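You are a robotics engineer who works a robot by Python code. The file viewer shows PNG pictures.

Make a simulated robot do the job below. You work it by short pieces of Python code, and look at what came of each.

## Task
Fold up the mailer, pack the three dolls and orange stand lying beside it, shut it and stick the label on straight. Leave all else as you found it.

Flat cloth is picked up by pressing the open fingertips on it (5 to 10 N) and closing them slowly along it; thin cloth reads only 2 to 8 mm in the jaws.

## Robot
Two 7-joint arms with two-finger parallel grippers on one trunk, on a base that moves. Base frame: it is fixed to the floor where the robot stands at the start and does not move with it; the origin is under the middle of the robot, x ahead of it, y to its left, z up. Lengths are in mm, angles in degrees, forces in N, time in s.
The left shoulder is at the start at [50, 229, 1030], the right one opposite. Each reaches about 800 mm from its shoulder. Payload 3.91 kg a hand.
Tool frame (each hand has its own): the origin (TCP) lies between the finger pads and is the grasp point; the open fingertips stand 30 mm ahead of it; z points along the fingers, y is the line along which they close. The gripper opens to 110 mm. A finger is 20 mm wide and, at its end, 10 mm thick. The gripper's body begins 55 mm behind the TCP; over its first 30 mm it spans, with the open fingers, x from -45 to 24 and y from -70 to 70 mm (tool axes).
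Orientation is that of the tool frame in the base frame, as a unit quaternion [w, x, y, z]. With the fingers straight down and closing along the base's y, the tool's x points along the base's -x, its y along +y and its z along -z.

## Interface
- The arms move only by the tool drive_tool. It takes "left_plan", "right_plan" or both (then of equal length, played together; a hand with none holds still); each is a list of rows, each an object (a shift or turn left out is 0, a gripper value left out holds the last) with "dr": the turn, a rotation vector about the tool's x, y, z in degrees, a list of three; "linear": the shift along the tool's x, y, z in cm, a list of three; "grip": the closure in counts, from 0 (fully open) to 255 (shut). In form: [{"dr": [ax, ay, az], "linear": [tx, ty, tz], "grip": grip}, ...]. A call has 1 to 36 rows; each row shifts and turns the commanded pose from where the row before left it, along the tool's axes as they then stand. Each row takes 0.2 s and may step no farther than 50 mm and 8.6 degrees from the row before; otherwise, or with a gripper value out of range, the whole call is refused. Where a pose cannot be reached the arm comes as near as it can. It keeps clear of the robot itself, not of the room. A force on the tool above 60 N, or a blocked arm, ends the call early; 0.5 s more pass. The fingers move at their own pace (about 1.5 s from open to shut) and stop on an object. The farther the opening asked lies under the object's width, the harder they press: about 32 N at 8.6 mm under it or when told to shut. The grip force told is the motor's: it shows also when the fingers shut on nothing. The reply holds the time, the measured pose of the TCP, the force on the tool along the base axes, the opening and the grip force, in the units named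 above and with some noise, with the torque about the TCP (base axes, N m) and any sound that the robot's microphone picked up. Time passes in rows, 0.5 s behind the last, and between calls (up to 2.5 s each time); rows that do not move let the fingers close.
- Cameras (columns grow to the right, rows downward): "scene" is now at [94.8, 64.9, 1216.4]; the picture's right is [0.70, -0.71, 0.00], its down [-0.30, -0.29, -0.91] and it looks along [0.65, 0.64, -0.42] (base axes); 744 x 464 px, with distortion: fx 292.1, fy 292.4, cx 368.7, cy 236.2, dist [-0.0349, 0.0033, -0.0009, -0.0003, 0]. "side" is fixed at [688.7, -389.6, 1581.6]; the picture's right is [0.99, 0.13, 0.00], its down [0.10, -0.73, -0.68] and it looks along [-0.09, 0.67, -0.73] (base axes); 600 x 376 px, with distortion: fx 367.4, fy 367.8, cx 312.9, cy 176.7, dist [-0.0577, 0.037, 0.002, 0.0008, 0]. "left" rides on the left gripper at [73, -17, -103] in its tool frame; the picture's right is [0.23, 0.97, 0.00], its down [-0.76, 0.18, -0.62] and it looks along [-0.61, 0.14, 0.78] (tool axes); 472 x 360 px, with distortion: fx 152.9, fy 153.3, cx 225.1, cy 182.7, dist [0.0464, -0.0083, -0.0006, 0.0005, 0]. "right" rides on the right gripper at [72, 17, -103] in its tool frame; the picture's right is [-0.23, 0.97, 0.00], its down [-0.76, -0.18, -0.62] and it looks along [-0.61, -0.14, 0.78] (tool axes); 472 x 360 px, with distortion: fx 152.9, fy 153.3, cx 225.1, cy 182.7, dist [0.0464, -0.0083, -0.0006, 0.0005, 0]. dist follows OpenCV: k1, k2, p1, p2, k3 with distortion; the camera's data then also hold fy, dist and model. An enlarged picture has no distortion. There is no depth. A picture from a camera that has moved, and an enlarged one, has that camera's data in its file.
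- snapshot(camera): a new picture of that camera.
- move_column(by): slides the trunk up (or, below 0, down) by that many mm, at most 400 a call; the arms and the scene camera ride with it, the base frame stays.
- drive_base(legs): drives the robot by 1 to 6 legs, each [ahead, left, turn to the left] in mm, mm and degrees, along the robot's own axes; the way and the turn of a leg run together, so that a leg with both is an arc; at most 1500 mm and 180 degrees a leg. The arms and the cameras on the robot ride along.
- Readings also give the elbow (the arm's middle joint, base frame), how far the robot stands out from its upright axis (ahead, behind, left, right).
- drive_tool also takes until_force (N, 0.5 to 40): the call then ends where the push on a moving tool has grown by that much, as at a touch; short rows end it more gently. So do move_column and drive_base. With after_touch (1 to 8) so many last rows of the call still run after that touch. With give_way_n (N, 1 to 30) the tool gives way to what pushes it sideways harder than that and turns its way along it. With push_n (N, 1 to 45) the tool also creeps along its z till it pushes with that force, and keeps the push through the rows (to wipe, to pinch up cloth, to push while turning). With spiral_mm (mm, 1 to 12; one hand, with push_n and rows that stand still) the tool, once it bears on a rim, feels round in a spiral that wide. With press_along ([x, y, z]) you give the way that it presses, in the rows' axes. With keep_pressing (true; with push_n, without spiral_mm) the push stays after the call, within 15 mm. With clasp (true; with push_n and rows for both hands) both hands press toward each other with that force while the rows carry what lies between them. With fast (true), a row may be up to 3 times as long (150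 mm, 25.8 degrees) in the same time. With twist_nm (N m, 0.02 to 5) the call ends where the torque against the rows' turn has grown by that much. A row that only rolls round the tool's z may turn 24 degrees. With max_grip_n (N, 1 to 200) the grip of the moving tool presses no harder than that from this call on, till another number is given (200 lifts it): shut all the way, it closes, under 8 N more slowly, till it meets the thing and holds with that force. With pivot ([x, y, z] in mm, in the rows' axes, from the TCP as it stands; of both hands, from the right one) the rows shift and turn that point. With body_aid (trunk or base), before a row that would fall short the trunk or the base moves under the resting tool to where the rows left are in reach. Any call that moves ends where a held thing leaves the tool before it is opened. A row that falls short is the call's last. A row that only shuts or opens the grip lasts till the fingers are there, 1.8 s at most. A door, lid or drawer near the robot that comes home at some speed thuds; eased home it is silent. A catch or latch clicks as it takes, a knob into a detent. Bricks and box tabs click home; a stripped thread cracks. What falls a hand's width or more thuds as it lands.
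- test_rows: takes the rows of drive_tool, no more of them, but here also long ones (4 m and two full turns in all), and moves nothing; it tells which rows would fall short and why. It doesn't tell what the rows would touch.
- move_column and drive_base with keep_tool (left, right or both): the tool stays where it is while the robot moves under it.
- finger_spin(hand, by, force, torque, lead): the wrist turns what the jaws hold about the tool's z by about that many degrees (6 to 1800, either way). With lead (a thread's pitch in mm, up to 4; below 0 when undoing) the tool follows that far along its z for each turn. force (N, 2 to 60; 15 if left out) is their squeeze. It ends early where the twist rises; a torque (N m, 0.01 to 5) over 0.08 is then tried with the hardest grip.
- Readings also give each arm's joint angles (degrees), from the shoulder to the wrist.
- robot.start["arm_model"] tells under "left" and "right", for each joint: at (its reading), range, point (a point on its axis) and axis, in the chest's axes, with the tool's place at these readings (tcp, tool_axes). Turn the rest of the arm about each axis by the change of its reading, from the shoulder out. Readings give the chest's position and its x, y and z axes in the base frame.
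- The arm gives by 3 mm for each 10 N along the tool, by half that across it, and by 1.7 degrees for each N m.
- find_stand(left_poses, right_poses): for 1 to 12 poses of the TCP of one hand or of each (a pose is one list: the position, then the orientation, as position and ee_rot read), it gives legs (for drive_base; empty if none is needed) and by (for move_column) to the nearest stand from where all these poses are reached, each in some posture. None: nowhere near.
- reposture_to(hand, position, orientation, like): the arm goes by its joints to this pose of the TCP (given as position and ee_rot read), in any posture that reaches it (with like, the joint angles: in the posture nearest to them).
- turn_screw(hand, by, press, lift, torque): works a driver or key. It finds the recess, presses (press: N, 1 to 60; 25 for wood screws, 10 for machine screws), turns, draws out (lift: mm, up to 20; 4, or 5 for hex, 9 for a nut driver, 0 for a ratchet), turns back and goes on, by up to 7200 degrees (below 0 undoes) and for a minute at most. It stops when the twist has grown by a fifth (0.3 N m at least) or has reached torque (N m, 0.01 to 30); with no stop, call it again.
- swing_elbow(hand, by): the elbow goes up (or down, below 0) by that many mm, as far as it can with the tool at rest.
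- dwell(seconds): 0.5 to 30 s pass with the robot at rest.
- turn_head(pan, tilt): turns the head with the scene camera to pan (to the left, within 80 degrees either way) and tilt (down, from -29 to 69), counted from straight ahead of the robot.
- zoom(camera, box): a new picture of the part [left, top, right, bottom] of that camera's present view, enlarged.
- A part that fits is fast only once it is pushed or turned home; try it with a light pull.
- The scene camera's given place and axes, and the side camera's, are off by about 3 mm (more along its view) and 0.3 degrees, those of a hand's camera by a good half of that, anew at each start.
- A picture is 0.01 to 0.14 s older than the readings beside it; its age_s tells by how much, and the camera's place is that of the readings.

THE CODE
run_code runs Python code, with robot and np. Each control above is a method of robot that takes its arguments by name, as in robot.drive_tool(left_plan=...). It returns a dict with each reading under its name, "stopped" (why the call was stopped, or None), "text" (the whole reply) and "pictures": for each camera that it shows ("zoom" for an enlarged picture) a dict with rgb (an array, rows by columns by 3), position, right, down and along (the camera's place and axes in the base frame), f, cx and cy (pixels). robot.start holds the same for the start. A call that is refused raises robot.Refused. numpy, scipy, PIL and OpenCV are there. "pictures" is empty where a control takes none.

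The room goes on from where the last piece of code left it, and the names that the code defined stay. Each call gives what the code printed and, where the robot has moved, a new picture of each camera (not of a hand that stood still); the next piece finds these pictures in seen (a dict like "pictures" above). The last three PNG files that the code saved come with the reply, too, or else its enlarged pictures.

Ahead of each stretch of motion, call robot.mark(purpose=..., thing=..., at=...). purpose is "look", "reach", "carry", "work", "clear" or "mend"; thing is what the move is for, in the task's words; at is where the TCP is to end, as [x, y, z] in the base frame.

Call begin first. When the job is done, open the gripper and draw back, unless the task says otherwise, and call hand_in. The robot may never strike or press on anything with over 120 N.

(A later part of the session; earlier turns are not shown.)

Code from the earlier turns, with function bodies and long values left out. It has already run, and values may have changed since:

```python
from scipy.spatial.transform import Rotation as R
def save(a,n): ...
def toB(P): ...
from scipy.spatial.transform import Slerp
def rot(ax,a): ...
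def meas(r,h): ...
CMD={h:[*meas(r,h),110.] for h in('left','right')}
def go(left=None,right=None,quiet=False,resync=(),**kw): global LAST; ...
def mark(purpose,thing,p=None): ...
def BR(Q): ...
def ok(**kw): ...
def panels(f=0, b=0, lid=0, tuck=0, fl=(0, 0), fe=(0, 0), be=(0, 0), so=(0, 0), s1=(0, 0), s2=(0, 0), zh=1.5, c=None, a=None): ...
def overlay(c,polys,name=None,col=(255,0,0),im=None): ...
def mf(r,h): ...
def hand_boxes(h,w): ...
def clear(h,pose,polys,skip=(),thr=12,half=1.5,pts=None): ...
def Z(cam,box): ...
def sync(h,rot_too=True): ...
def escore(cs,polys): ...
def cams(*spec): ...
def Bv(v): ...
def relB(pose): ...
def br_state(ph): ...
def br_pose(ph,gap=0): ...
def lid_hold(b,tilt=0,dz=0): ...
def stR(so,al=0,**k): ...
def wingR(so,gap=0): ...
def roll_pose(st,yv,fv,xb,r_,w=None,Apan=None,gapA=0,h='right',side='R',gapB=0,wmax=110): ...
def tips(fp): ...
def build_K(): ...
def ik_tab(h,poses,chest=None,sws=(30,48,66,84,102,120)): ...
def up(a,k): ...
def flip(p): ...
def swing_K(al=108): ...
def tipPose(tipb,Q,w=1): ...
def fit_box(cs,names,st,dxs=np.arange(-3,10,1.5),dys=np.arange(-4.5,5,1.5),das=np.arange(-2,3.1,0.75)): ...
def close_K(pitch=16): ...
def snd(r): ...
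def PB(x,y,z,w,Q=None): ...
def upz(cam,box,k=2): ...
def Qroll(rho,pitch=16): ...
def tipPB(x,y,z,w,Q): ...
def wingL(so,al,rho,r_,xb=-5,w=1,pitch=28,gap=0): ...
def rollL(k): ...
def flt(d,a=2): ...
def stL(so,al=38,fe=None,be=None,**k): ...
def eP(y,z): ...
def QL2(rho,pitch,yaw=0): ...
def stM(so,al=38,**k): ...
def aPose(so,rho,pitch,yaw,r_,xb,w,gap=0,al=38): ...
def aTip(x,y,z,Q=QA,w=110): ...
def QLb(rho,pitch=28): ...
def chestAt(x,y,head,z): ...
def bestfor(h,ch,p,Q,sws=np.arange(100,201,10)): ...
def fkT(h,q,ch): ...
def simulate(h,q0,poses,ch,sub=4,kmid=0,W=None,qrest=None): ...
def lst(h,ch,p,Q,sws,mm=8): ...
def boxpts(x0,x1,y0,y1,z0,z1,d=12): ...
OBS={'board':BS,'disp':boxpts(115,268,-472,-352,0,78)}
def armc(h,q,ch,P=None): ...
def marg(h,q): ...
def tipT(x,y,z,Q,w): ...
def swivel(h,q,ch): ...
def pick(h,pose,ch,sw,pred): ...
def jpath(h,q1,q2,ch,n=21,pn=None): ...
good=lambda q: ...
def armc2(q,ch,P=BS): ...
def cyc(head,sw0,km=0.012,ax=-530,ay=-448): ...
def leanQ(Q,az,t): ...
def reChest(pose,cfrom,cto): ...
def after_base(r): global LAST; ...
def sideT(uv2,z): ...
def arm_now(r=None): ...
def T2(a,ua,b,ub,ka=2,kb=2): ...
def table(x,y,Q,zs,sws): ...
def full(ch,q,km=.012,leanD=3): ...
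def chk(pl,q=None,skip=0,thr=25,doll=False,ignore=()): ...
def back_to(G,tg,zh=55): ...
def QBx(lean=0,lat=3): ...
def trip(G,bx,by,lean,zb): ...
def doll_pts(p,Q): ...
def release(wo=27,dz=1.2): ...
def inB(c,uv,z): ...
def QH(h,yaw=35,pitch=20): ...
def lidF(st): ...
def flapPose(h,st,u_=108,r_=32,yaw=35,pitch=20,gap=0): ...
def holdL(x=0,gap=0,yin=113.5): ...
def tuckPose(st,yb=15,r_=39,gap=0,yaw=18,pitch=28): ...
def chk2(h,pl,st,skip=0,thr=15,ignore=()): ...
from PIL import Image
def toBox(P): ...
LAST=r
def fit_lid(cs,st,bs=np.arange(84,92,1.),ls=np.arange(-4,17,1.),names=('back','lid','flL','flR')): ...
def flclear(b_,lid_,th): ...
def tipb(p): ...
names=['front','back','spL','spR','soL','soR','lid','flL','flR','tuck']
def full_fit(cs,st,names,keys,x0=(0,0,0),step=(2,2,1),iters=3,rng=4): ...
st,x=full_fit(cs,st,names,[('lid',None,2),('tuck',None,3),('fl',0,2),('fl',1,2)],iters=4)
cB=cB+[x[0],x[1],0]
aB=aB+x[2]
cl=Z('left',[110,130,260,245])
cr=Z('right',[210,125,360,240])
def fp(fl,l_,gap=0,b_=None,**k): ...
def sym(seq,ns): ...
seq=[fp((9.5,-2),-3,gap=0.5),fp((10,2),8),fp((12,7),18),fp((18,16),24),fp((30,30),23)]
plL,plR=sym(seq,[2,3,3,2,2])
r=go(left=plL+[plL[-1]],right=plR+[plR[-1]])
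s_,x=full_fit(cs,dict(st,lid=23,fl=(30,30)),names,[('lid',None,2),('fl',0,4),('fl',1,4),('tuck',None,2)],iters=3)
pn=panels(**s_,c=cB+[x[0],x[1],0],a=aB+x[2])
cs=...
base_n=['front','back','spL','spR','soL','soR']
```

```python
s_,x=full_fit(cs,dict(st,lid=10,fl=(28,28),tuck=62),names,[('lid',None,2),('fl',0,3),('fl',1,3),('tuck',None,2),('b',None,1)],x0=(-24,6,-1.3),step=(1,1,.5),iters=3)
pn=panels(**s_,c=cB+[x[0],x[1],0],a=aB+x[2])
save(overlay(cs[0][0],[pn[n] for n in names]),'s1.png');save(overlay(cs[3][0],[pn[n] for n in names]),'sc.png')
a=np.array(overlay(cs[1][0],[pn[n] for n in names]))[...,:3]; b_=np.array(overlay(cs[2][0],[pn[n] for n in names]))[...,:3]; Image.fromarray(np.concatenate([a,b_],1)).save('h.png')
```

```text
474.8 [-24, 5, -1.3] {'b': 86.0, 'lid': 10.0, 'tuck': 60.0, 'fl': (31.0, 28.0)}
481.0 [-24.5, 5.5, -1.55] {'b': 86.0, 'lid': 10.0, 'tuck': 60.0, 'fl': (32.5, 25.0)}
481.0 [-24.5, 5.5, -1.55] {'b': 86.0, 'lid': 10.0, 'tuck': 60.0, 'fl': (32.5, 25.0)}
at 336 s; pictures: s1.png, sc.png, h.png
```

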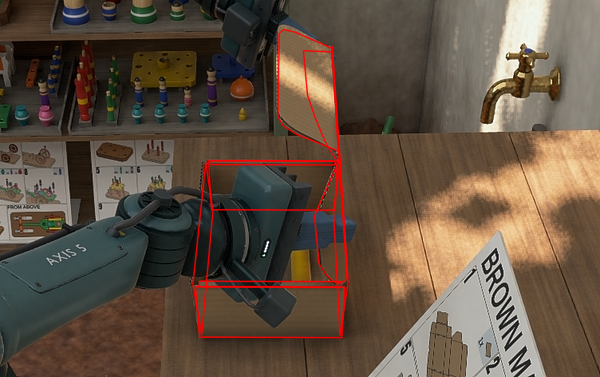

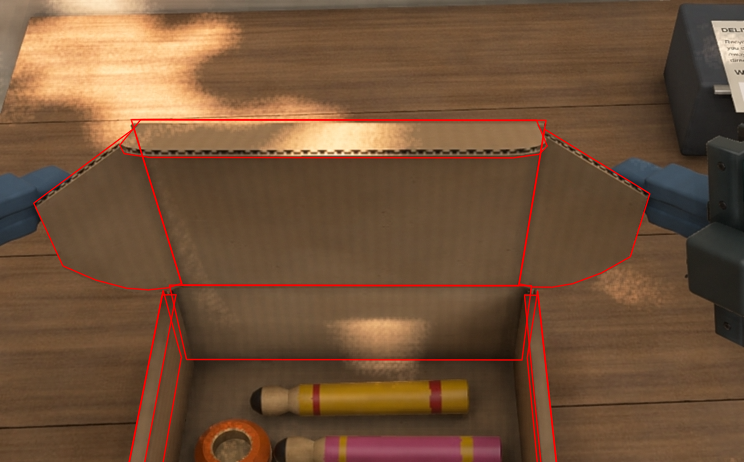

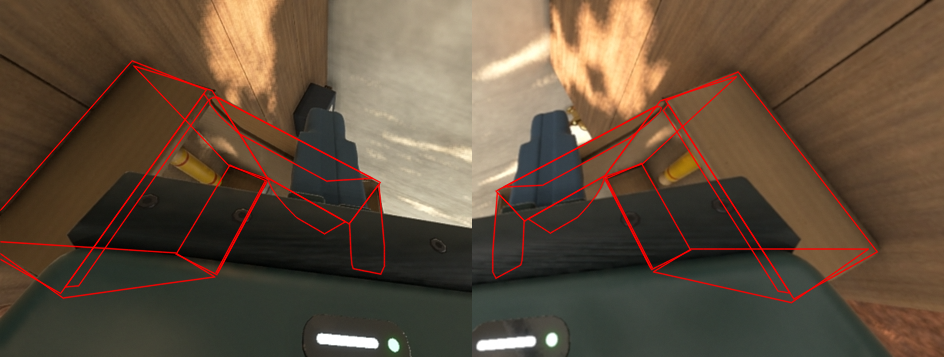

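```python
cB=cB+[x[0],x[1],0]; aB=aB+x[2]; st=dict(s_); print(cB,aB,st)
pn=panels(**st)
a=np.array(overlay(cs[1][0],[pn['flL']]))[...,:3]; b_=np.array(overlay(cs[2][0],[pn['flR']]))[...,:3]; im=np.concatenate([a[50:260,170:420],b_[50:260,0:250]],1); Image.fromarray(im).resize((1500,630),Image.LANCZOS).save('h.png')
o,u,n,yv=lidF(st)
for h,k in(('left',0),('right',1)):
    p,Q=meas(LAST,h); tip=p+30*Q[:,2]; s=1 if k==0 else -1; th=np.radians(st['fl'][k])
    e0=o+yv*s*(107.2+61.5*np.cos(th))+n*61.5*np.sin(th)
    # edge point level with the finger's axis
    t=-((e0-p)@Q[:,1])/(u@Q[:,1]); e=e0+u*t
    print(h,'tip',toBox(tip).round(1),'u',round(t,1),'edge in tool',(Q.T@(e-p)).round(1),clear(h,(p,Q,1),pn,thr=10),mf(LAST,h))
for k in range(2): print([tipb(fp(st['fl'],10,u_=u_)[k]) for u_ in (100,104,108)])
```

```text
[-106.  -66.    0.] -2.8499999999999996 {'f': 86, 'b': 86.0, 'lid': 10.0, 'tuck': 60.0, 'fl': (32.5, 25.0), 'fe': (90, 90), 'be': (90, 90), 'so': (90, 90), 's1': (89, 88), 's2': (92, 93)}
Traceback (most recent call last):
  File "code179", line 10, in <module>
    print(h,'tip',toBox(tip).round(1),'u',round(t,1),'edge in tool',(Q.T@(e-p)).round(1),clear(h,(p,Q,1),pn,thr=10),mf(LAST,h))
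                                                                                                                    ~~^^^^^^^^
  File "code30", line 2, in mf
    def mf(r,h): return (RT.T@np.array(r[h+'_mean force'])).round(2)
                                       ~^^^^^^^^^^^^^^^^^
KeyError: 'left_mean force'
at 336 s; pictures: h.png
```

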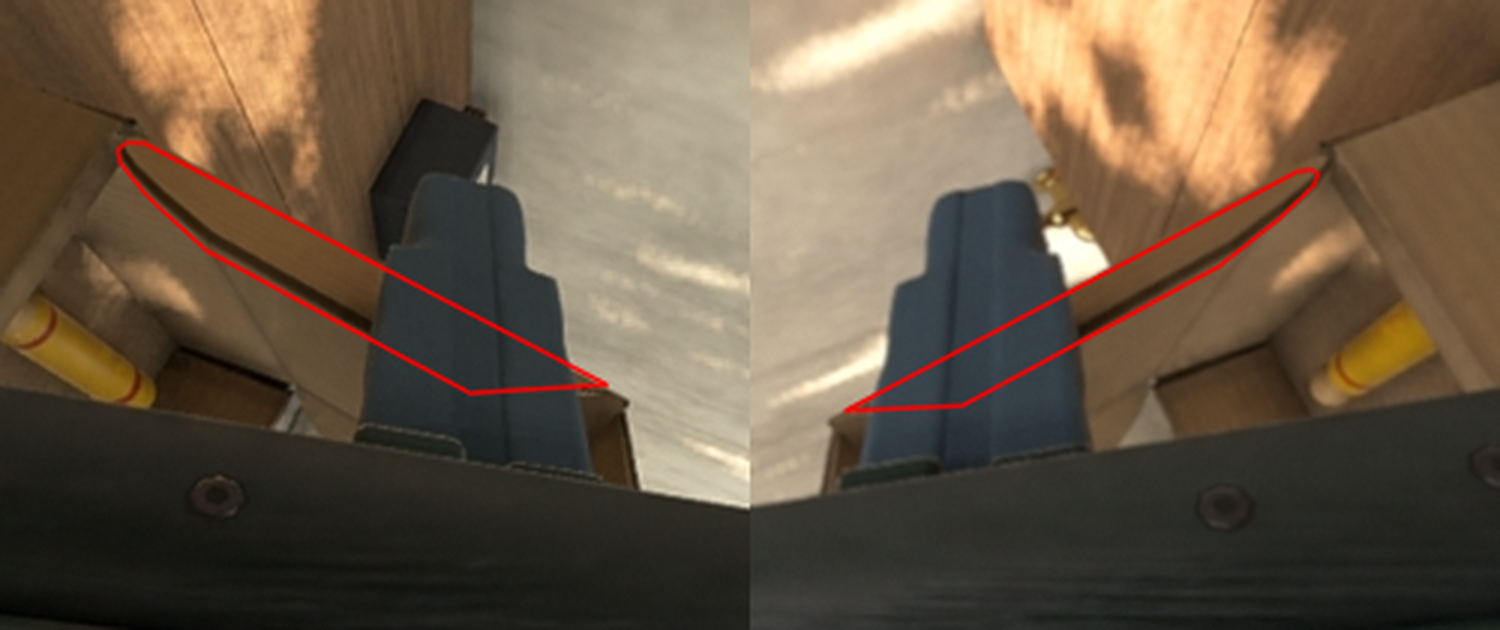

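```python
for h,k in(('left',0),('right',1)):
    p,Q=meas(LAST,h); tip=p+30*Q[:,2]; s=1 if k==0 else -1; th=np.radians(st['fl'][k]-1.5)
    e0=o+yv*s*(107.2+61.5*np.cos(th))+n*61.5*np.sin(th)
    t=-((e0-p)@Q[:,1])/(u@Q[:,1]); e=e0+u*t
    print(h,'tip',toBox(tip).round(1),'cmd tip',tipb(CMD[h]),'u',round(t,1),'edge in tool',(Q.T@(e-p)).round(1),clear(h,(p,Q,1),pn,thr=10))
for k in range(2): print([tipb(fp((31,24),10,u_=u_)[k]) for u_ in (100,104,108)])
print(hand_boxes('left',1))
```

```text
left tip [ 67.  152.4 172.8] cmd tip [ 67.  150.5 172.9] u 113.6 edge in tool [-9.9  0.  -0.7] {'f+:flL': 1.6, 'f-:flL': -0.7, 'F+:flL': -1.0, 'F-:flL': -1.6}
right tip [  75.4 -158.7  172.1] cmd tip [  75.3 -156.6  172.9] u 111.7 edge in tool [-14.1  -0.    0.6] {'f+:flR': 3.4, 'f-:flR': 4.8, 'F+:flR': 2.5, 'F-:flR': 3.1}
[array([ 70.1, 153.3, 172.1]), array([ 69.7, 153.2, 176.1]), array([ 69.3, 153.3, 180.1])]
[array([  76.7, -156.7,  172.8]), array([  76.3, -156.7,  176.8]), array([  75.9, -156.8,  180.8])]
{'f+': [(-10, 0.5, 3), (10, 10.5, 30)], 'f-': [(-10, -10.5, 3), (10, -0.5, 30)], 'F+': [(-11, 0.5, -55), (11, 15.5, 3)], 'F-': [(-11, -15.5, -55), (11, -0.5, 3)], 'body': [(-24, -70, -120), (24, 70, -55)], 'conn': [(-46, -45, -125), (-24, 45, -70)], 'neck': [(-40, -40, -160), (40, 40, -120)], 'wrist': [(-50, -50, -240), (50, 50, -160)], 'cam': [(56, -41, -140), (106, 7, -88)], 'brk': [(24, -27, -160), (70, -7, -115)]}
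at 336 s; pictures: none, as the robot has not moved
```

```python
def sh(pp,d): return tuple((p[0]+Bv(d),p[1],p[2]) for p in pp)
seq=[sh(fp((46,44),10,u_=101,gap=-1.5),[0,-1.2,0]),sh(fp((62,62),10,u_=101,gap=-2),[0,-1.2,0]),sh(fp((80,80),11,u_=101,gap=-2.5),[0,-1.2,0]),sh(fp((92,92),14,u_=101,gap=-3),[0,-1.2,0]),sh(fp((97,97),22,u_=101,gap=-3),[0,-1.2,0])]
for a,b_ in seq: print(tipb(a),tipb(b_))
plL,plR=sym(seq,[3,2,2,2,3])
print(ok(left=plL,right=plR))
s=dict(st,lid=22,fl=(100,100)); print(clear('left',plL[-1],panels(**s),thr=15),clear('right',plR[-1],panels(**s),thr=15,pts=OBS))
mark('work','mailer lid side flaps',seq[-1][1][0])
r=go(left=plL+[plL[-1]],right=plR+[plR[-1]]); snd(r)
cs=cams(('side',[270,20,370,160]),('left',[40,80,300,300]),('right',[190,80,472,300]),('scene',[260,170,460,300]),('scene',[275,215,435,325]))
print(fit_box(cs,base_n,st,dxs=np.arange(-20,15,2),dys=np.arange(-8,9,2),das=np.arange(-3,3.1,1)))
```

```text
[ 56.6 140.8 171.8] [  58.1 -144.7  172. ]
[ 47.6 128.7 171. ] [  47.6 -131.1  171. ]
[ 42.9 119.4 169.9] [  42.9 -121.8  169.9]
[ 37.6 112.2 167.4] [  37.6 -114.6  167.4]
[ 25.2 109.6 159.8] [  25.2 -112.   159.8]
test 12 rows, step 1 : every row is in reach
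True
{'f+:flL': -2.1, 'f-:flL': -0.2, 'F+:flL': 10.4} {'f+:flR': 1.8, 'f-:flR': -1.3, 'F-:flR': 12.7}
t 338.7 stopped: None
 left: p [-97.2  61.2 169.4] -cmd [ 0.4  1.7 -0.7] rot err [-0.3  0.4  0.4] F [1.7 5.3 1.1] T [0.05 0.   0.05] w 0.0 gf 25.2 q [40, 65, -74, 124, -14, -25, -13] elb [-389.  419.  314.]
 right: p [-110.7 -195.6  172.5] -cmd [-0.5 -1.5  2.4] rot err [ 0.   0.2 -0.1] F [-1.2 -5.4  5.3] T [-0.09  0.1   0.06] w 0.1 gf 22.4 q [55, 55, -91, 124, -17, -37, -5] elb [-377. -558.  313.]
  | left joints allow a turn about the tool's z of: [210.0, -300.0]
  | right joints allow a turn about the tool's z of: [290.0, -210.0]
  | stops so far: 1
[[186.7  -8.    0.   -3. ]
 [186.4 -10.    0.   -3. ]
 [186.4  -2.   -2.   -3. ]
 [186.1  -2.    0.   -3. ]]
at 339 s; pictures: scene, right, left, side, 716_zoom.png, 717_zoom.png, 718_zoom.png
```

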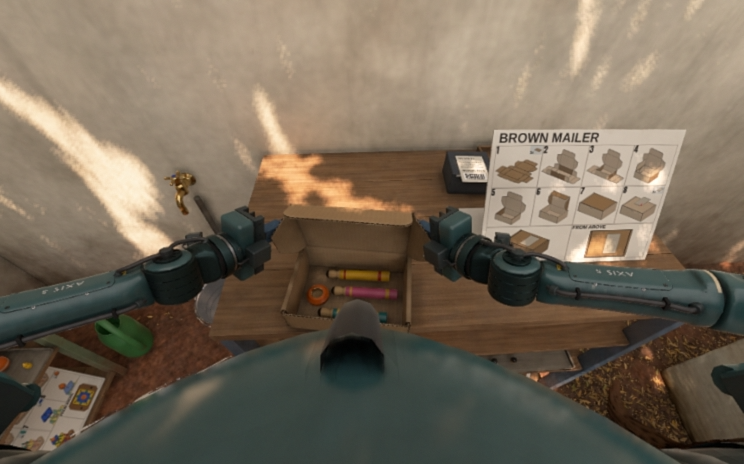

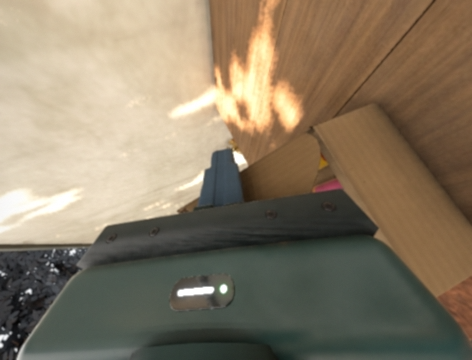

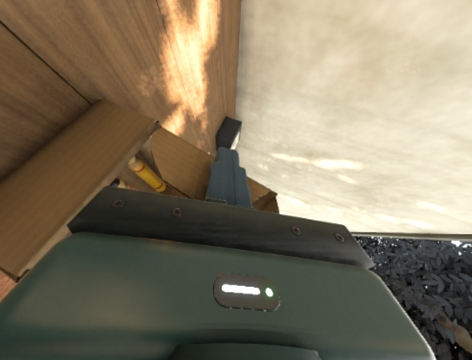

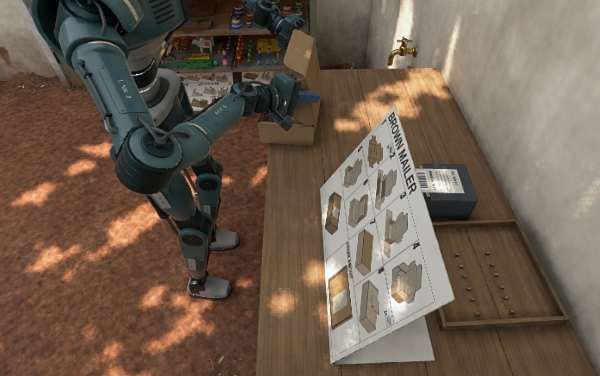

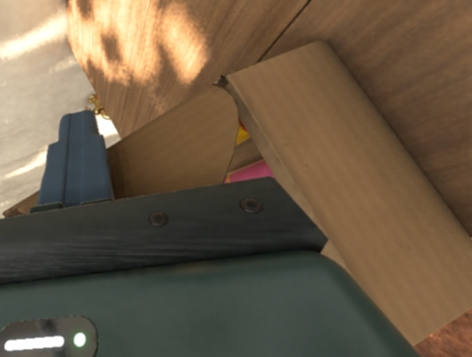

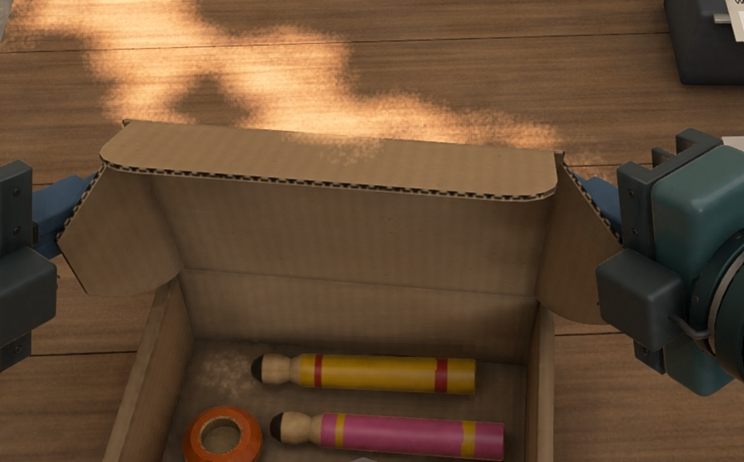

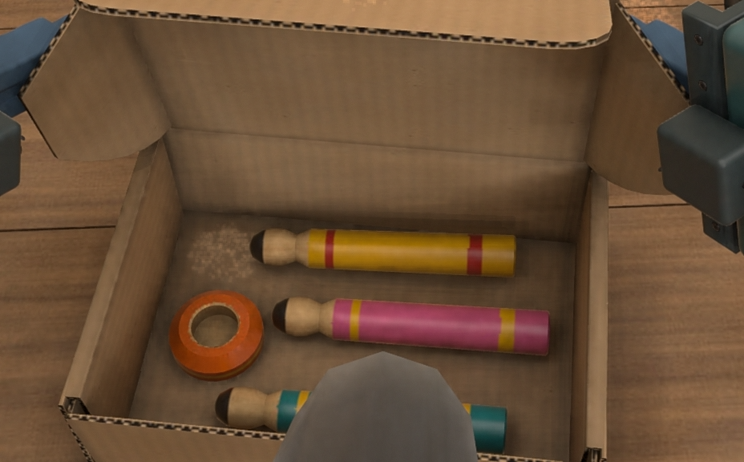

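```python
f4=fit_box(cs,base_n,st,dxs=np.arange(-44,-14,2),dys=np.arange(-4,17,2),das=np.arange(-9,-2,1)); print(f4)
s_,x=full_fit(cs,dict(st,lid=12,fl=(66,60),tuck=60),names,[('lid',None,2),('fl',0,4),('fl',1,4),('tuck',None,2),('b',None,1)],x0=tuple(f4[0][1:]),step=(1,1,.5),iters=4)
pn=panels(**s_,c=cB+[x[0],x[1],0],a=aB+x[2])
save(overlay(cs[0][0],[pn[n] for n in names]),'s1.png');save(overlay(cs[3][0],[pn[n] for n in names]),'sc.png')
a=np.array(overlay(cs[1][0],[pn['flL'],pn['soL']]))[...,:3]; b_=np.array(overlay(cs[2][0],[pn['flR'],pn['soR']]))[...,:3]; im=np.concatenate([a,b_],1); Image.fromarray(im).resize((im.shape[1]*3//2,im.shape[0]*3//2),Image.LANCZOS).save('h.png')
```

```text
[[220.3 -44.    4.   -6. ]
 [218.4 -44.    4.   -5. ]
 [215.3 -42.    4.   -6. ]
 [214.9 -42.    4.   -5. ]]
360.8 [np.float64(-44.0), np.float64(4.0), np.float64(-5.5)] {'b': 86.0, 'lid': 14.0, 'tuck': 60.0, 'fl': (54.0, 68.0)}
370.9 [np.float64(-43.0), np.float64(4.0), np.float64(-5.5)] {'b': 86.0, 'lid': 17.0, 'tuck': 56.0, 'fl': (60.0, 68.0)}
385.7 [np.float64(-43.0), np.float64(4.0), np.float64(-5.5)] {'b': 86.0, 'lid': 17.0, 'tuck': 52.0, 'fl': (60.0, 68.0)}
386.4 [np.float64(-42.5), np.float64(4.0), np.float64(-5.75)] {'b': 86.0, 'lid': 17.0, 'tuck': 50.0, 'fl': (60.0, 68.0)}
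at 339 s; pictures: s1.png, sc.png, h.png
```

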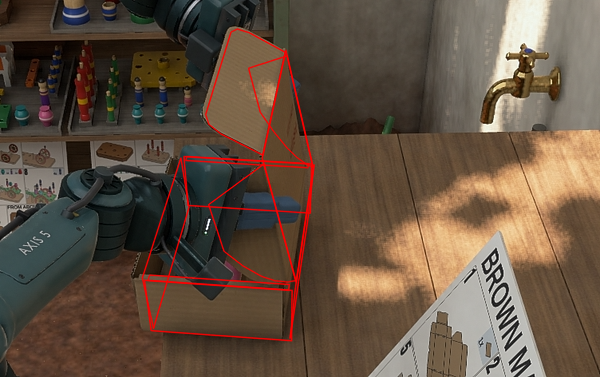

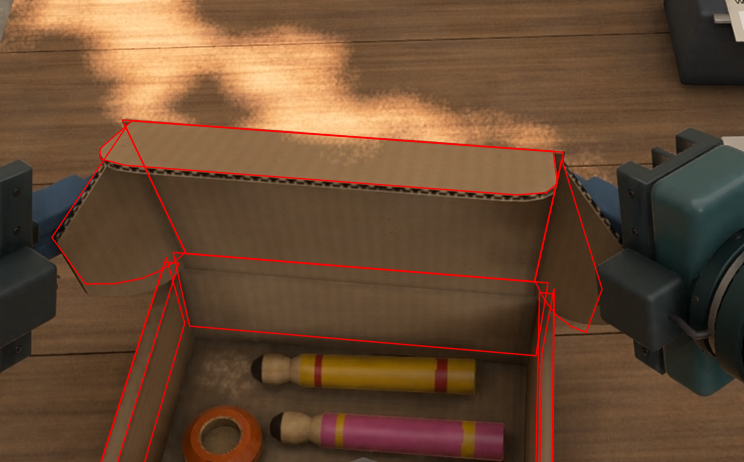

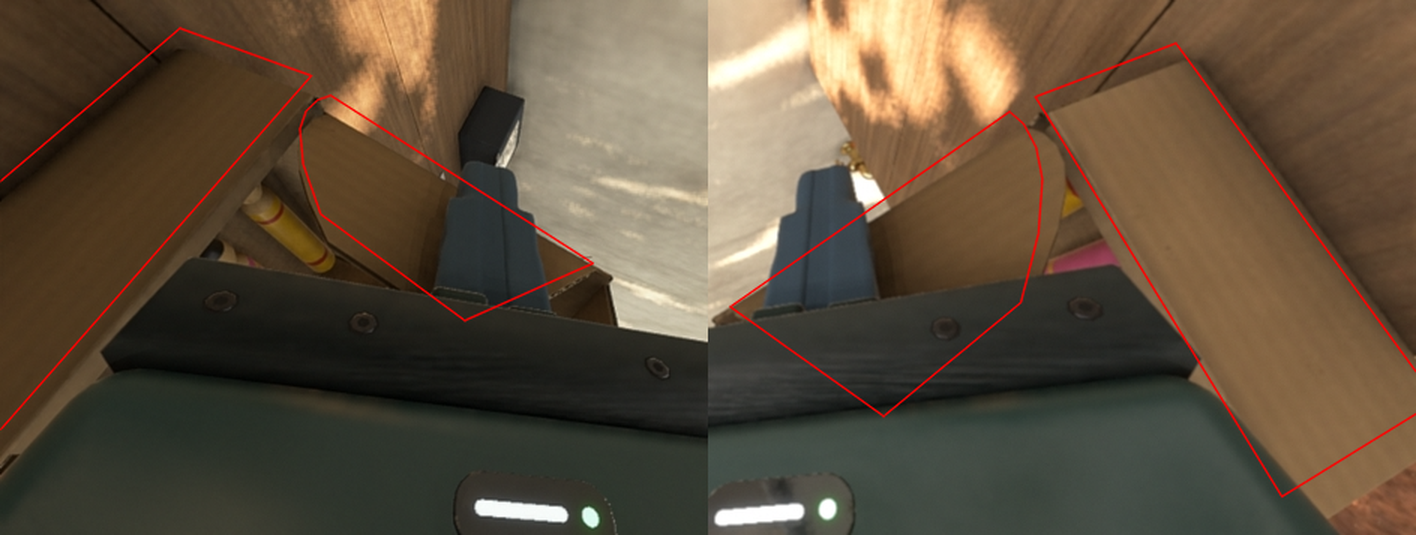

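```python
f4=fit_box(cs,base_n,st,dxs=np.arange(-62,-44,2),dys=np.arange(0,13,2),das=np.arange(-8,-3,1)); print(f4)
s_,x=full_fit(cs,dict(st,lid=12,fl=(58,58),tuck=60),names,[('lid',None,2),('fl',0,3),('fl',1,3),('tuck',None,2),('b',None,1)],x0=tuple(f4[0][1:]),step=(1,1,.5),iters=4)
pn=panels(**s_,c=cB+[x[0],x[1],0],a=aB+x[2])
save(overlay(cs[0][0],[pn[n] for n in names]),'s1.png');save(overlay(cs[3][0],[pn[n] for n in names]),'sc.png')
a=np.array(overlay(cs[1][0],[pn['flL'],pn['soL']]))[...,:3]; b_=np.array(overlay(cs[2][0],[pn['flR'],pn['soR']]))[...,:3]; im=np.concatenate([a,b_],1); Image.fromarray(im).resize((im.shape[1]*3//2,im.shape[0]*3//2),Image.LANCZOS).save('h.png')
```

```text
[[226.2 -52.    4.   -6. ]
 [222.2 -50.    4.   -6. ]
 [219.8 -54.    6.   -6. ]
 [218.9 -46.    4.   -6. ]]
416.8 [np.float64(-52.0), np.float64(5.0), np.float64(-6.0)] {'b': 86.0, 'lid': 14.0, 'tuck': 54.0, 'fl': (61.0, 52.0)}
421.1 [np.float64(-51.5), np.float64(5.0), np.float64(-6.0)] {'b': 86.0, 'lid': 14.0, 'tuck': 55.0, 'fl': (65.5, 50.5)}
421.1 [np.float64(-51.5), np.float64(5.0), np.float64(-6.0)] {'b': 86.0, 'lid': 14.0, 'tuck': 55.0, 'fl': (65.5, 50.5)}
421.1 [np.float64(-51.5), np.float64(5.0), np.float64(-6.0)] {'b': 86.0, 'lid': 14.0, 'tuck': 55.0, 'fl': (65.5, 50.5)}
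at 339 s; pictures: s1.png, sc.png, h.png
```

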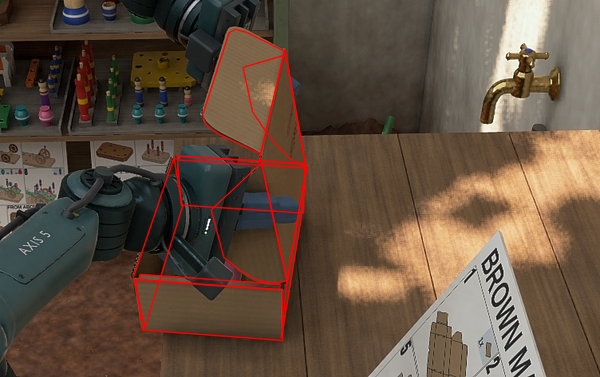

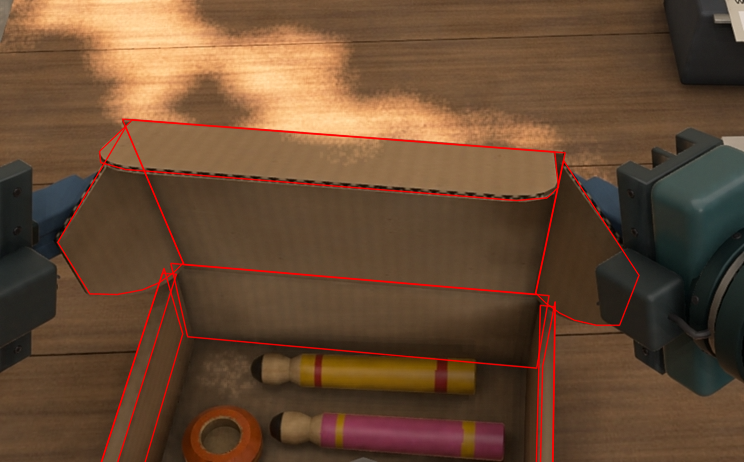

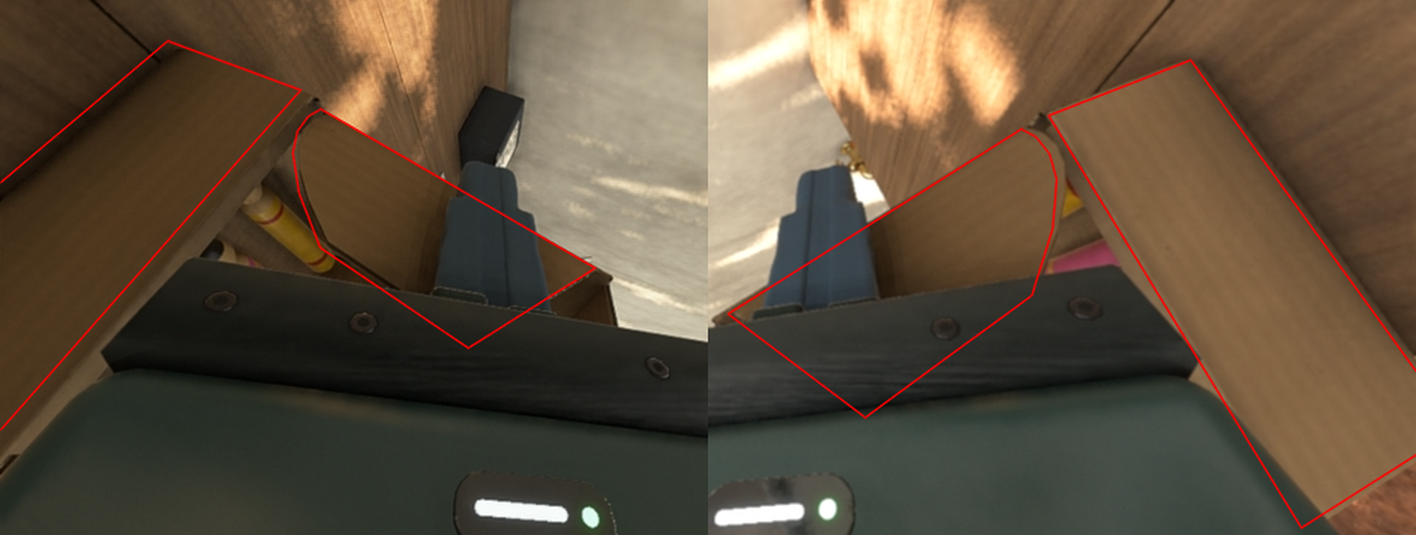

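```python
cB=cB+[x[0]-0.5,x[1],0]; aB=aB+x[2]; st=dict(s_,fl=(63,53)); print(cB,aB,st)
pn=panels(**st); o,u,n,yv=lidF(st)
for h,k in(('left',0),('right',1)):
    p,Q=meas(LAST,h); tip=p+30*Q[:,2]; s=1 if k==0 else -1; th=np.radians(st['fl'][k])
    e0=o+yv*s*(107.2+61.5*np.cos(th))+n*61.5*np.sin(th); t=-((e0-p)@Q[:,1])/(u@Q[:,1]); e=e0+u*t
    c0=o+yv*s*107.2; t2=-((c0-p)@Q[:,1])/(u@Q[:,1]); c=c0+u*t2
    print(h,'tip',toBox(tip).round(1),'u',round(t,1),round(t2,1),'edge in tool',(Q.T@(e-p)).round(1),'crease in tool',(Q.T@(c-p)).round(1),clear(h,(p,Q,1),pn,thr=12))
    print('  flap in tool',((pn['flL' if k==0 else 'flR']-p)@Q).round(0).tolist())
for nm,cam,box in(('a.png','scene',[395,195,465,265]),('b.png','side',[270,70,340,125]),('c.png','scene',[235,195,305,265])):
    c=Z(cam,box); im=Image.fromarray(c['rgb']); im=im.resize((im.width*3//2,im.height*3//2),Image.LANCZOS); im.save(nm)
```

```text
[-158.  -61.    0.] -8.85 {'f': 86, 'b': 86.0, 'lid': 14.0, 'tuck': 55.0, 'fl': (63, 53), 'fe': (90, 90), 'be': (90, 90), 'so': (90, 90), 's1': (89, 88), 's2': (92, 93)}
left tip [ 66.1 116.6 159.3] u 119.0 85.4 edge in tool [-12.3   0.  -35.2] crease in tool [-8.3  0.  34.7] {'f+:lid': -1.4, 'f-:lid': 2.9, 'f+:flL': -2.5, 'f-:flL': -3.0, 'F+:flL': -2.0, 'F-:flL': -2.8}
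  flap in tool [[-2.0, -73.0, 74.0], [-2.0, -76.0, 66.0], [-3.0, -75.0, 52.0], [-4.0, -71.0, 36.0], [-6.0, -61.0, 13.0], [-8.0, -46.0, -10.0], [-13.0, 2.0, -36.0], [-13.0, 50.0, 8.0], [-2.0, -73.0, 74.0]]
right tip [  88.8 -107.3  162.3] u 129.6 96.9 edge in tool [-23.5  -0.  -59.2] crease in tool [-16.3   0.   10.1] {'f+:lid': 3.4, 'f-:lid': 4.9, 'F+:lid': 7.1, 'F-:lid': 5.3, 'f+:flR': 3.5, 'f-:flR': 4.8, 'F+:flR': 3.5, 'F-:flR': 4.8, 'body:flR': -1.9}
  flap in tool [[-6.0, 84.0, 54.0], [-7.0, 86.0, 45.0], [-8.0, 86.0, 31.0], [-10.0, 81.0, 15.0], [-13.0, 71.0, -7.0], [-17.0, 56.0, -30.0], [-23.0, 7.0, -55.0], [-21.0, -40.0, -11.0], [-6.0, 84.0, 54.0]]
at 339 s; pictures: a.png, b.png, c.png
```

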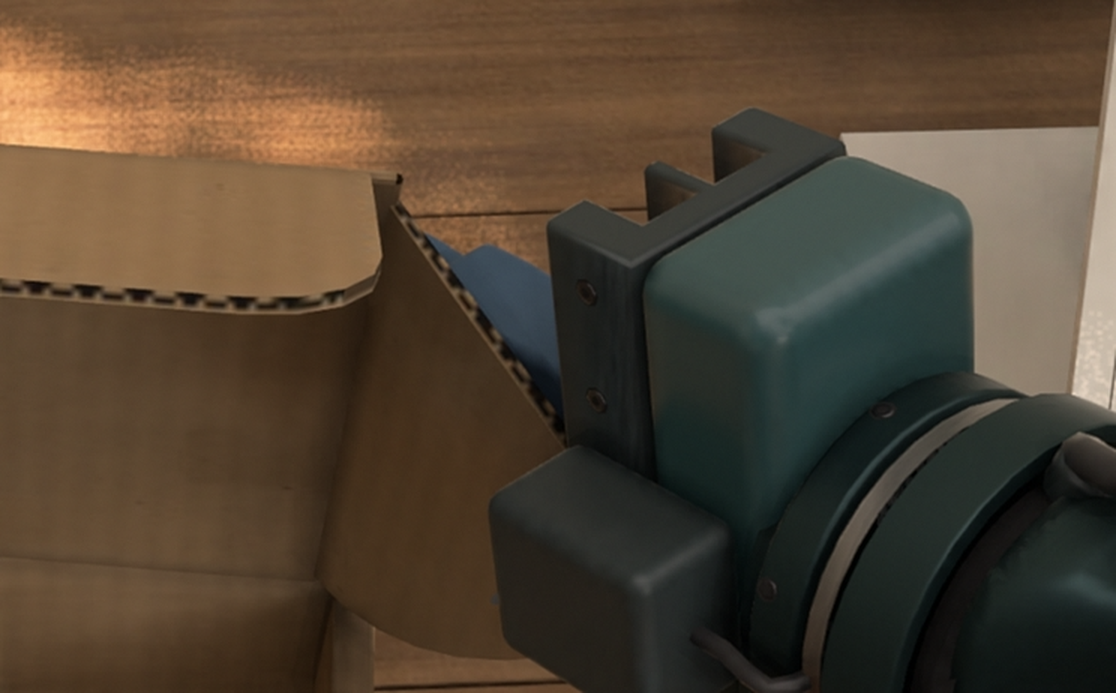

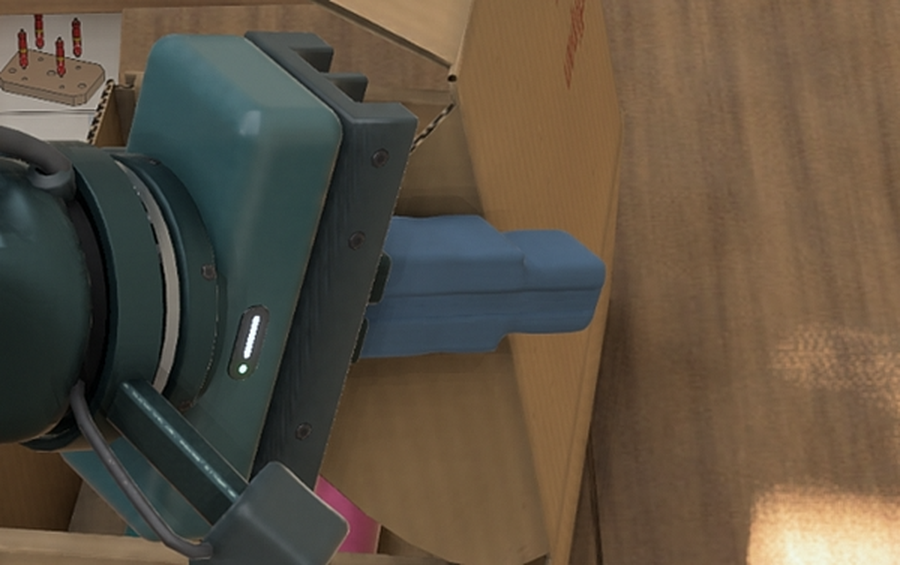

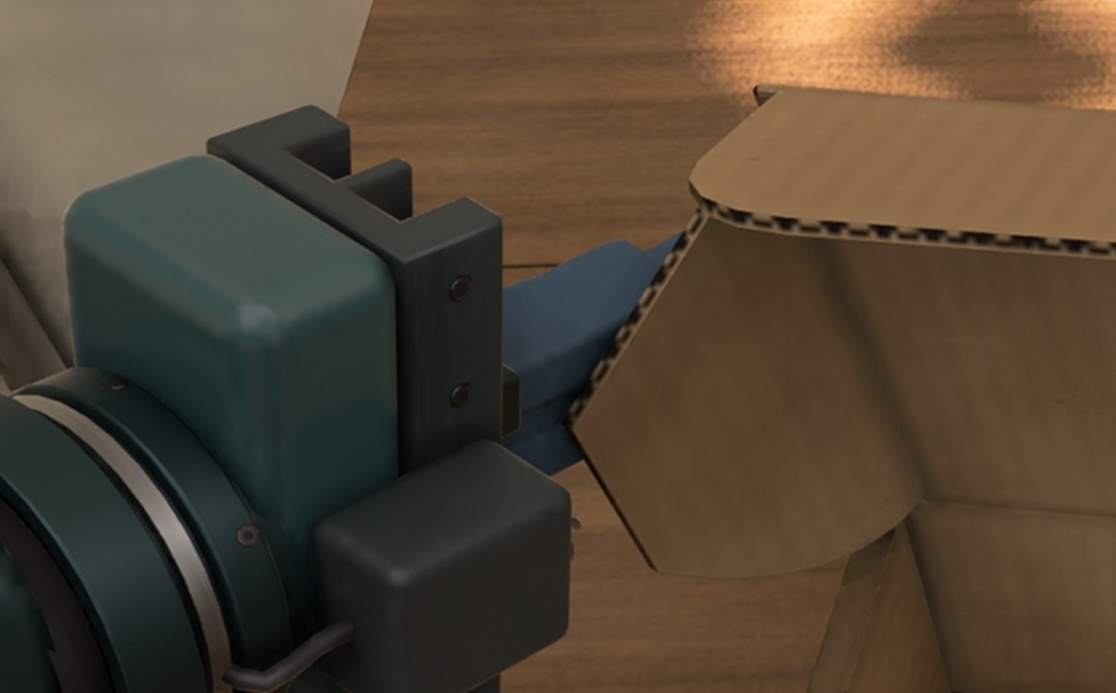

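```python
for h in('left','right'): print(h,CMD[h][0].round(1),meas(LAST,h)[0].round(1))
cur={h:relB(tuple(CMD[h])) for h in('left','right')}
def at_box(rel,c,a,dz=0): Rb=rot('z',a); return (np.array(c)+Rb@rel[0]+[0,0,dz],Rb@rel[1],rel[2])
cT=np.array([-108,-66,0.]); aT=-3.
A=[[at_box(cur[h],cB+(cT-cB)*t,aB+(aT-aB)*t,dz=(3 if h=='right' else 0)*min(1,4*t)) for t in (0.06,.18,.32,.46,.6,.74,.87,.96,1,1)] for h in('left','right')]
print(ok(left=A[0],right=A[1]))
for h,p in zip(('left','right'),A): print(h,p[-1][0].round(),{k:v for k,v in clear(h,p[-1],{},thr=40,pts=OBS).items()})
# dry check of the second try with less slant
for yaw in (17,20,23):
  for th,l_,b_ in((20,3,86),(60,10,86),(97,15,86),(97,35,88),(97,48,90),(97,55,90),(96,61,90)):
    s=dict(st,lid=l_,b=b_,fl=(th,th),tuck=58); p=flapPose('right',s,u_=108,r_=42,yaw=yaw,pitch=20)
    print(yaw,th,l_,tipb(p),{k:v for k,v in clear('right',p,panels(**s),thr=14).items() if not(k[0] in 'fF' and k.endswith('flR'))})
```

```text
left [-97.6  59.5 170.1] [-97.2  61.2 169.4]
right [-110.2 -194.1  170.1] [-110.7 -195.6  172.5]
test 10 rows, step 1 : every row is in reach
True
left [-60.  60. 170.] {}
right [ -47. -194.  173.] {}
17 20 3 [  83.7 -170.4  181.5] {}
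17 60 10 [  38.5 -143.3  177.3] {}
17 97 15 [  21.9 -114.3  171.5] {}
17 97 35 [ -12.9 -115.   141.3] {}
17 97 48 [ -29.7 -114.9  114.7] {}
17 97 55 [ -33.9 -115.   101.2] {}
17 96 61 [ -36.2 -115.7   89.2] {'F+:front': 13.9, 'f+:feR': 7.3, 'F+:feR': 12.0, 'f+:soR': 5.9, 'F+:soR': 10.4, 'f+:spR': 5.6, 'F+:spR': 10.2, 'f+:inR': 5.6, 'F+:inR': 10.7}
20 20 3 [  84.  -169.2  181.6] {}
20 60 10 [  38.8 -142.2  177.3] {}
20 97 15 [  22.4 -114.1  171.5] {}
20 97 35 [ -12.4 -115.   141.3] {}
20 97 48 [ -29.2 -114.9  114.7] {}
20 97 55 [ -33.4 -114.9  101.2] {}
20 96 61 [ -35.7 -115.8   89.2] {'f+:feR': 7.3, 'F+:feR': 12.0, 'f+:soR': 5.9, 'F+:soR': 10.4, 'f+:spR': 5.6, 'F+:spR': 10.4, 'f+:inR': 5.6, 'F+:inR': 11.3}
23 20 3 [  84.2 -168.   181.6] {}
23 60 10 [  39.  -141.   177.2] {}
23 97 15 [  22.9 -114.   171.5] {}
23 97 35 [ -11.9 -115.   141.3] {}
23 97 48 [ -28.7 -114.9  114.7] {}
23 97 55 [ -32.9 -114.8  101.1] {}
23 96 61 [ -35.2 -115.7   89.2] {'f+:feR': 7.2, 'F+:feR': 12.2, 'f+:soR': 5.8, 'F+:soR': 10.4, 'f+:spR': 5.5, 'F+:spR': 10.4, 'f+:inR': 5.6, 'F+:inR': 12.1}
at 339 s; pictures: scene, side
```

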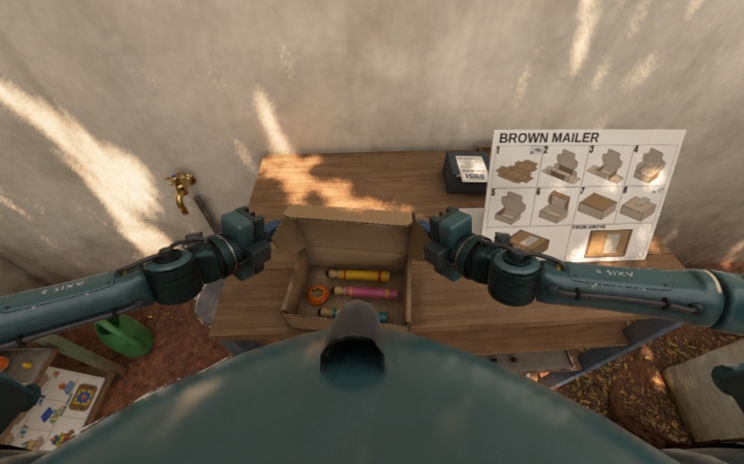

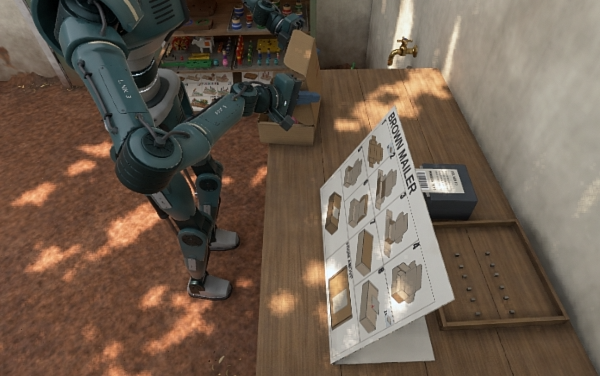

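```python
mark('mend','mailer',A[1][-1][0])
r=go(left=A[0],right=A[1]); snd(r)
cs=cams(('side',[270,20,370,160]),('left',[40,80,300,300]),('right',[190,80,472,300]),('scene',[260,150,460,280]),('scene',[275,215,435,325]))
f4=fit_box(cs,base_n,st,dxs=np.arange(0,56,3),dys=np.arange(-10,6,3),das=np.arange(-1,9,1.5)); print(f4)
```

```text
t 340.9 stopped: None
 left: p [-59.5  61.2 169.6] -cmd [ 0.7  1.2 -0.5] rot err [ 0.1 -0.3 -0.1] F [-0.9  1.7  2.4] T [ 0.01  0.1  -0.09] w 0.0 gf 25.0 q [45, 60, -76, 119, -11, -29, -12] elb [-366.  403.  304.]
 right: p [ -47.8 -195.1  172.8] -cmd [-0.9 -1.6 -0.3] rot err [-0.  -0.   0.1] F [-0.9 -3.1  2.5] T [-0.05  0.12  0.1 ] w 0.1 gf 22.3 q [63, 51, -93, 110, -9, -22, -8] elb [-344. -542.  325.]
  | left joints allow a turn about the tool's z of: [210.0, -280.0]
  | right joints allow a turn about the tool's z of: [300.0, -230.0]
  | stops so far: 1
[[178.1  18.   -1.    8. ]
 [175.8  18.   -4.    8. ]
 [175.2  18.   -1.    6.5]
 [174.8  18.   -4.    6.5]]
at 342 s; pictures: scene, right, left, side, 728_zoom.png, 729_zoom.png, 730_zoom.png
```

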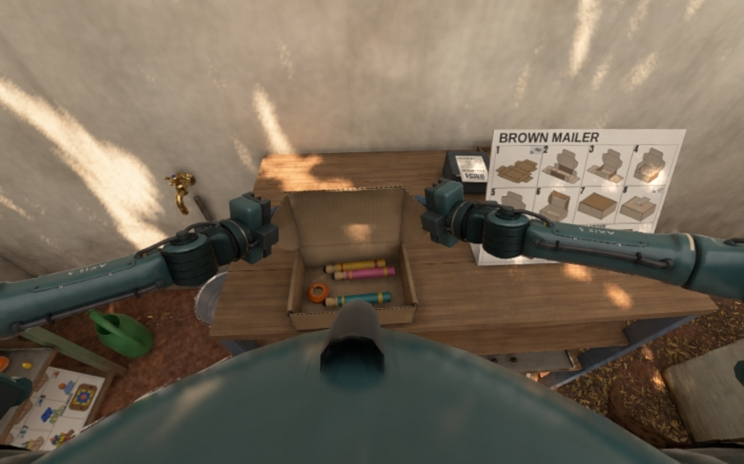

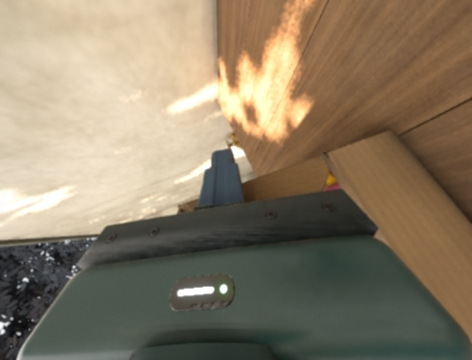

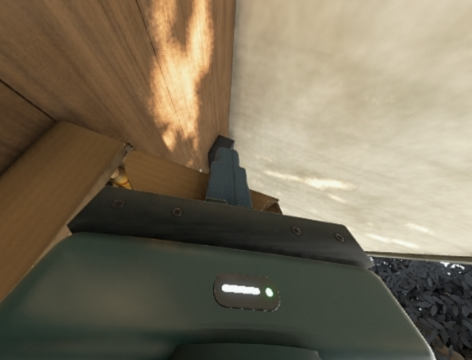

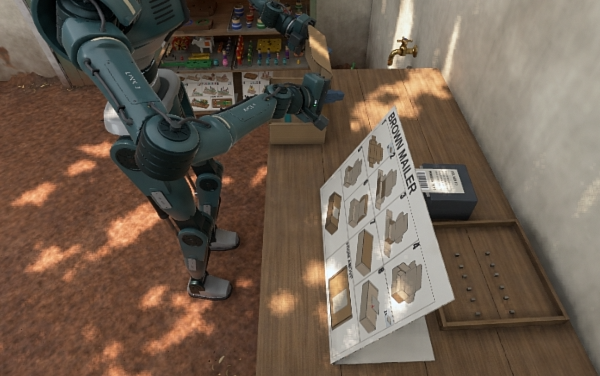

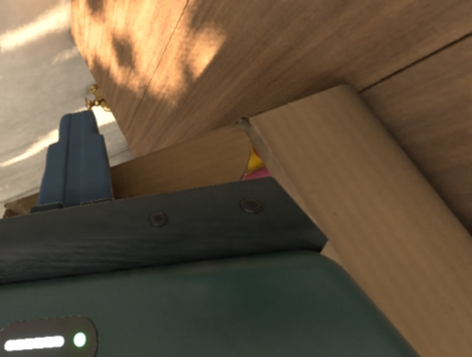

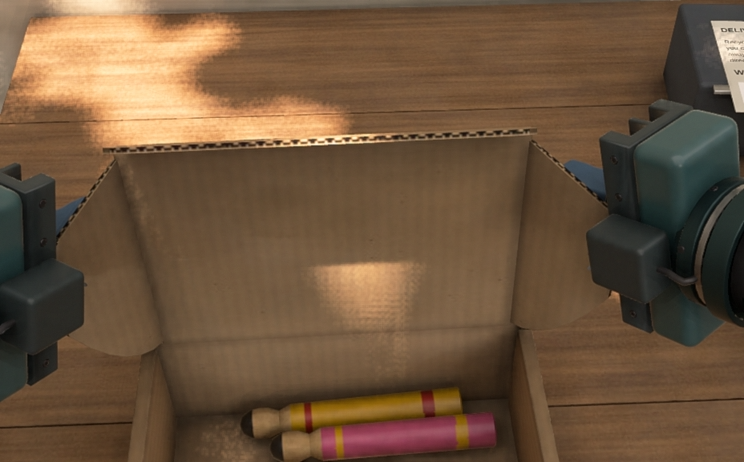

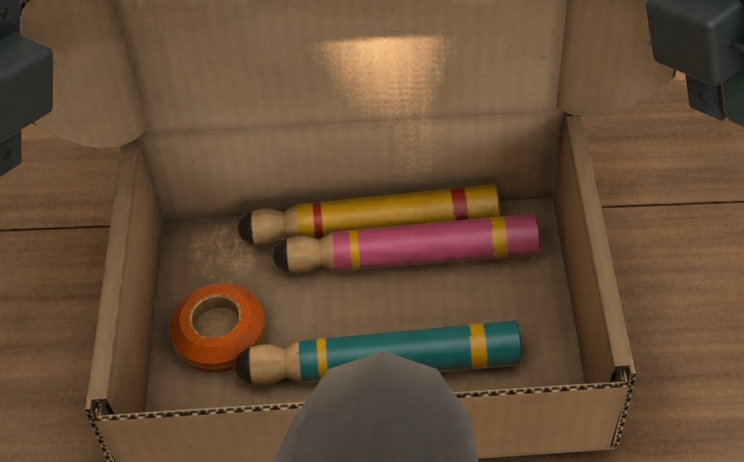

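```python
def tilted(pn,c,a,tl):
    Rb=rot('z',a); piv=np.array(c)+Rb@[77.7,0,0]; M=Rb@rot('y',tl)@Rb.T
    return {k:(np.array(v)-piv)@M.T+piv for k,v in pn.items()}
best=[]
for dx in np.arange(8,30,2.):
  for dy in (-5,-3,-1,1):
    for da in (7,8,9,10,11):
      c=cB+[dx,dy,0]; pn0=panels(**st,c=c,a=aB+da)
      for tl in (0,2,4,6,8):
        pn=tilted({k:pn0[k] for k in base_n},c,aB+da,tl); best.append((escore(cs,list(pn.values())),dx,dy,da,tl))
best.sort(reverse=True); print(np.round(best[:6],1))
_,dx,dy,da,tl=best[0]; c=cB+[dx,dy,0]; pn=tilted(panels(**dict(st,lid=-5),c=c,a=aB+da),c,aB+da,tl)
c2=Z('side',[260,100,340,150]); Image.fromarray(c2['rgb']).resize((1200,754),Image.LANCZOS).save('b.png')
save(overlay(cs[0][0],[pn[n] for n in names]),'s1.png');save(overlay(cs[4][0],[pn[n] for n in names]),'sc.png')
```

```text
[[206.8  10.   -3.   10.    4. ]
 [206.5  12.   -3.   10.    2. ]
 [201.3  14.   -3.    9.    2. ]
 [199.   12.   -3.    9.    2. ]
 [197.6  14.   -3.   10.    2. ]
 [196.9  12.   -3.   10.    4. ]]
at 342 s; pictures: b.png, s1.png, sc.png
```

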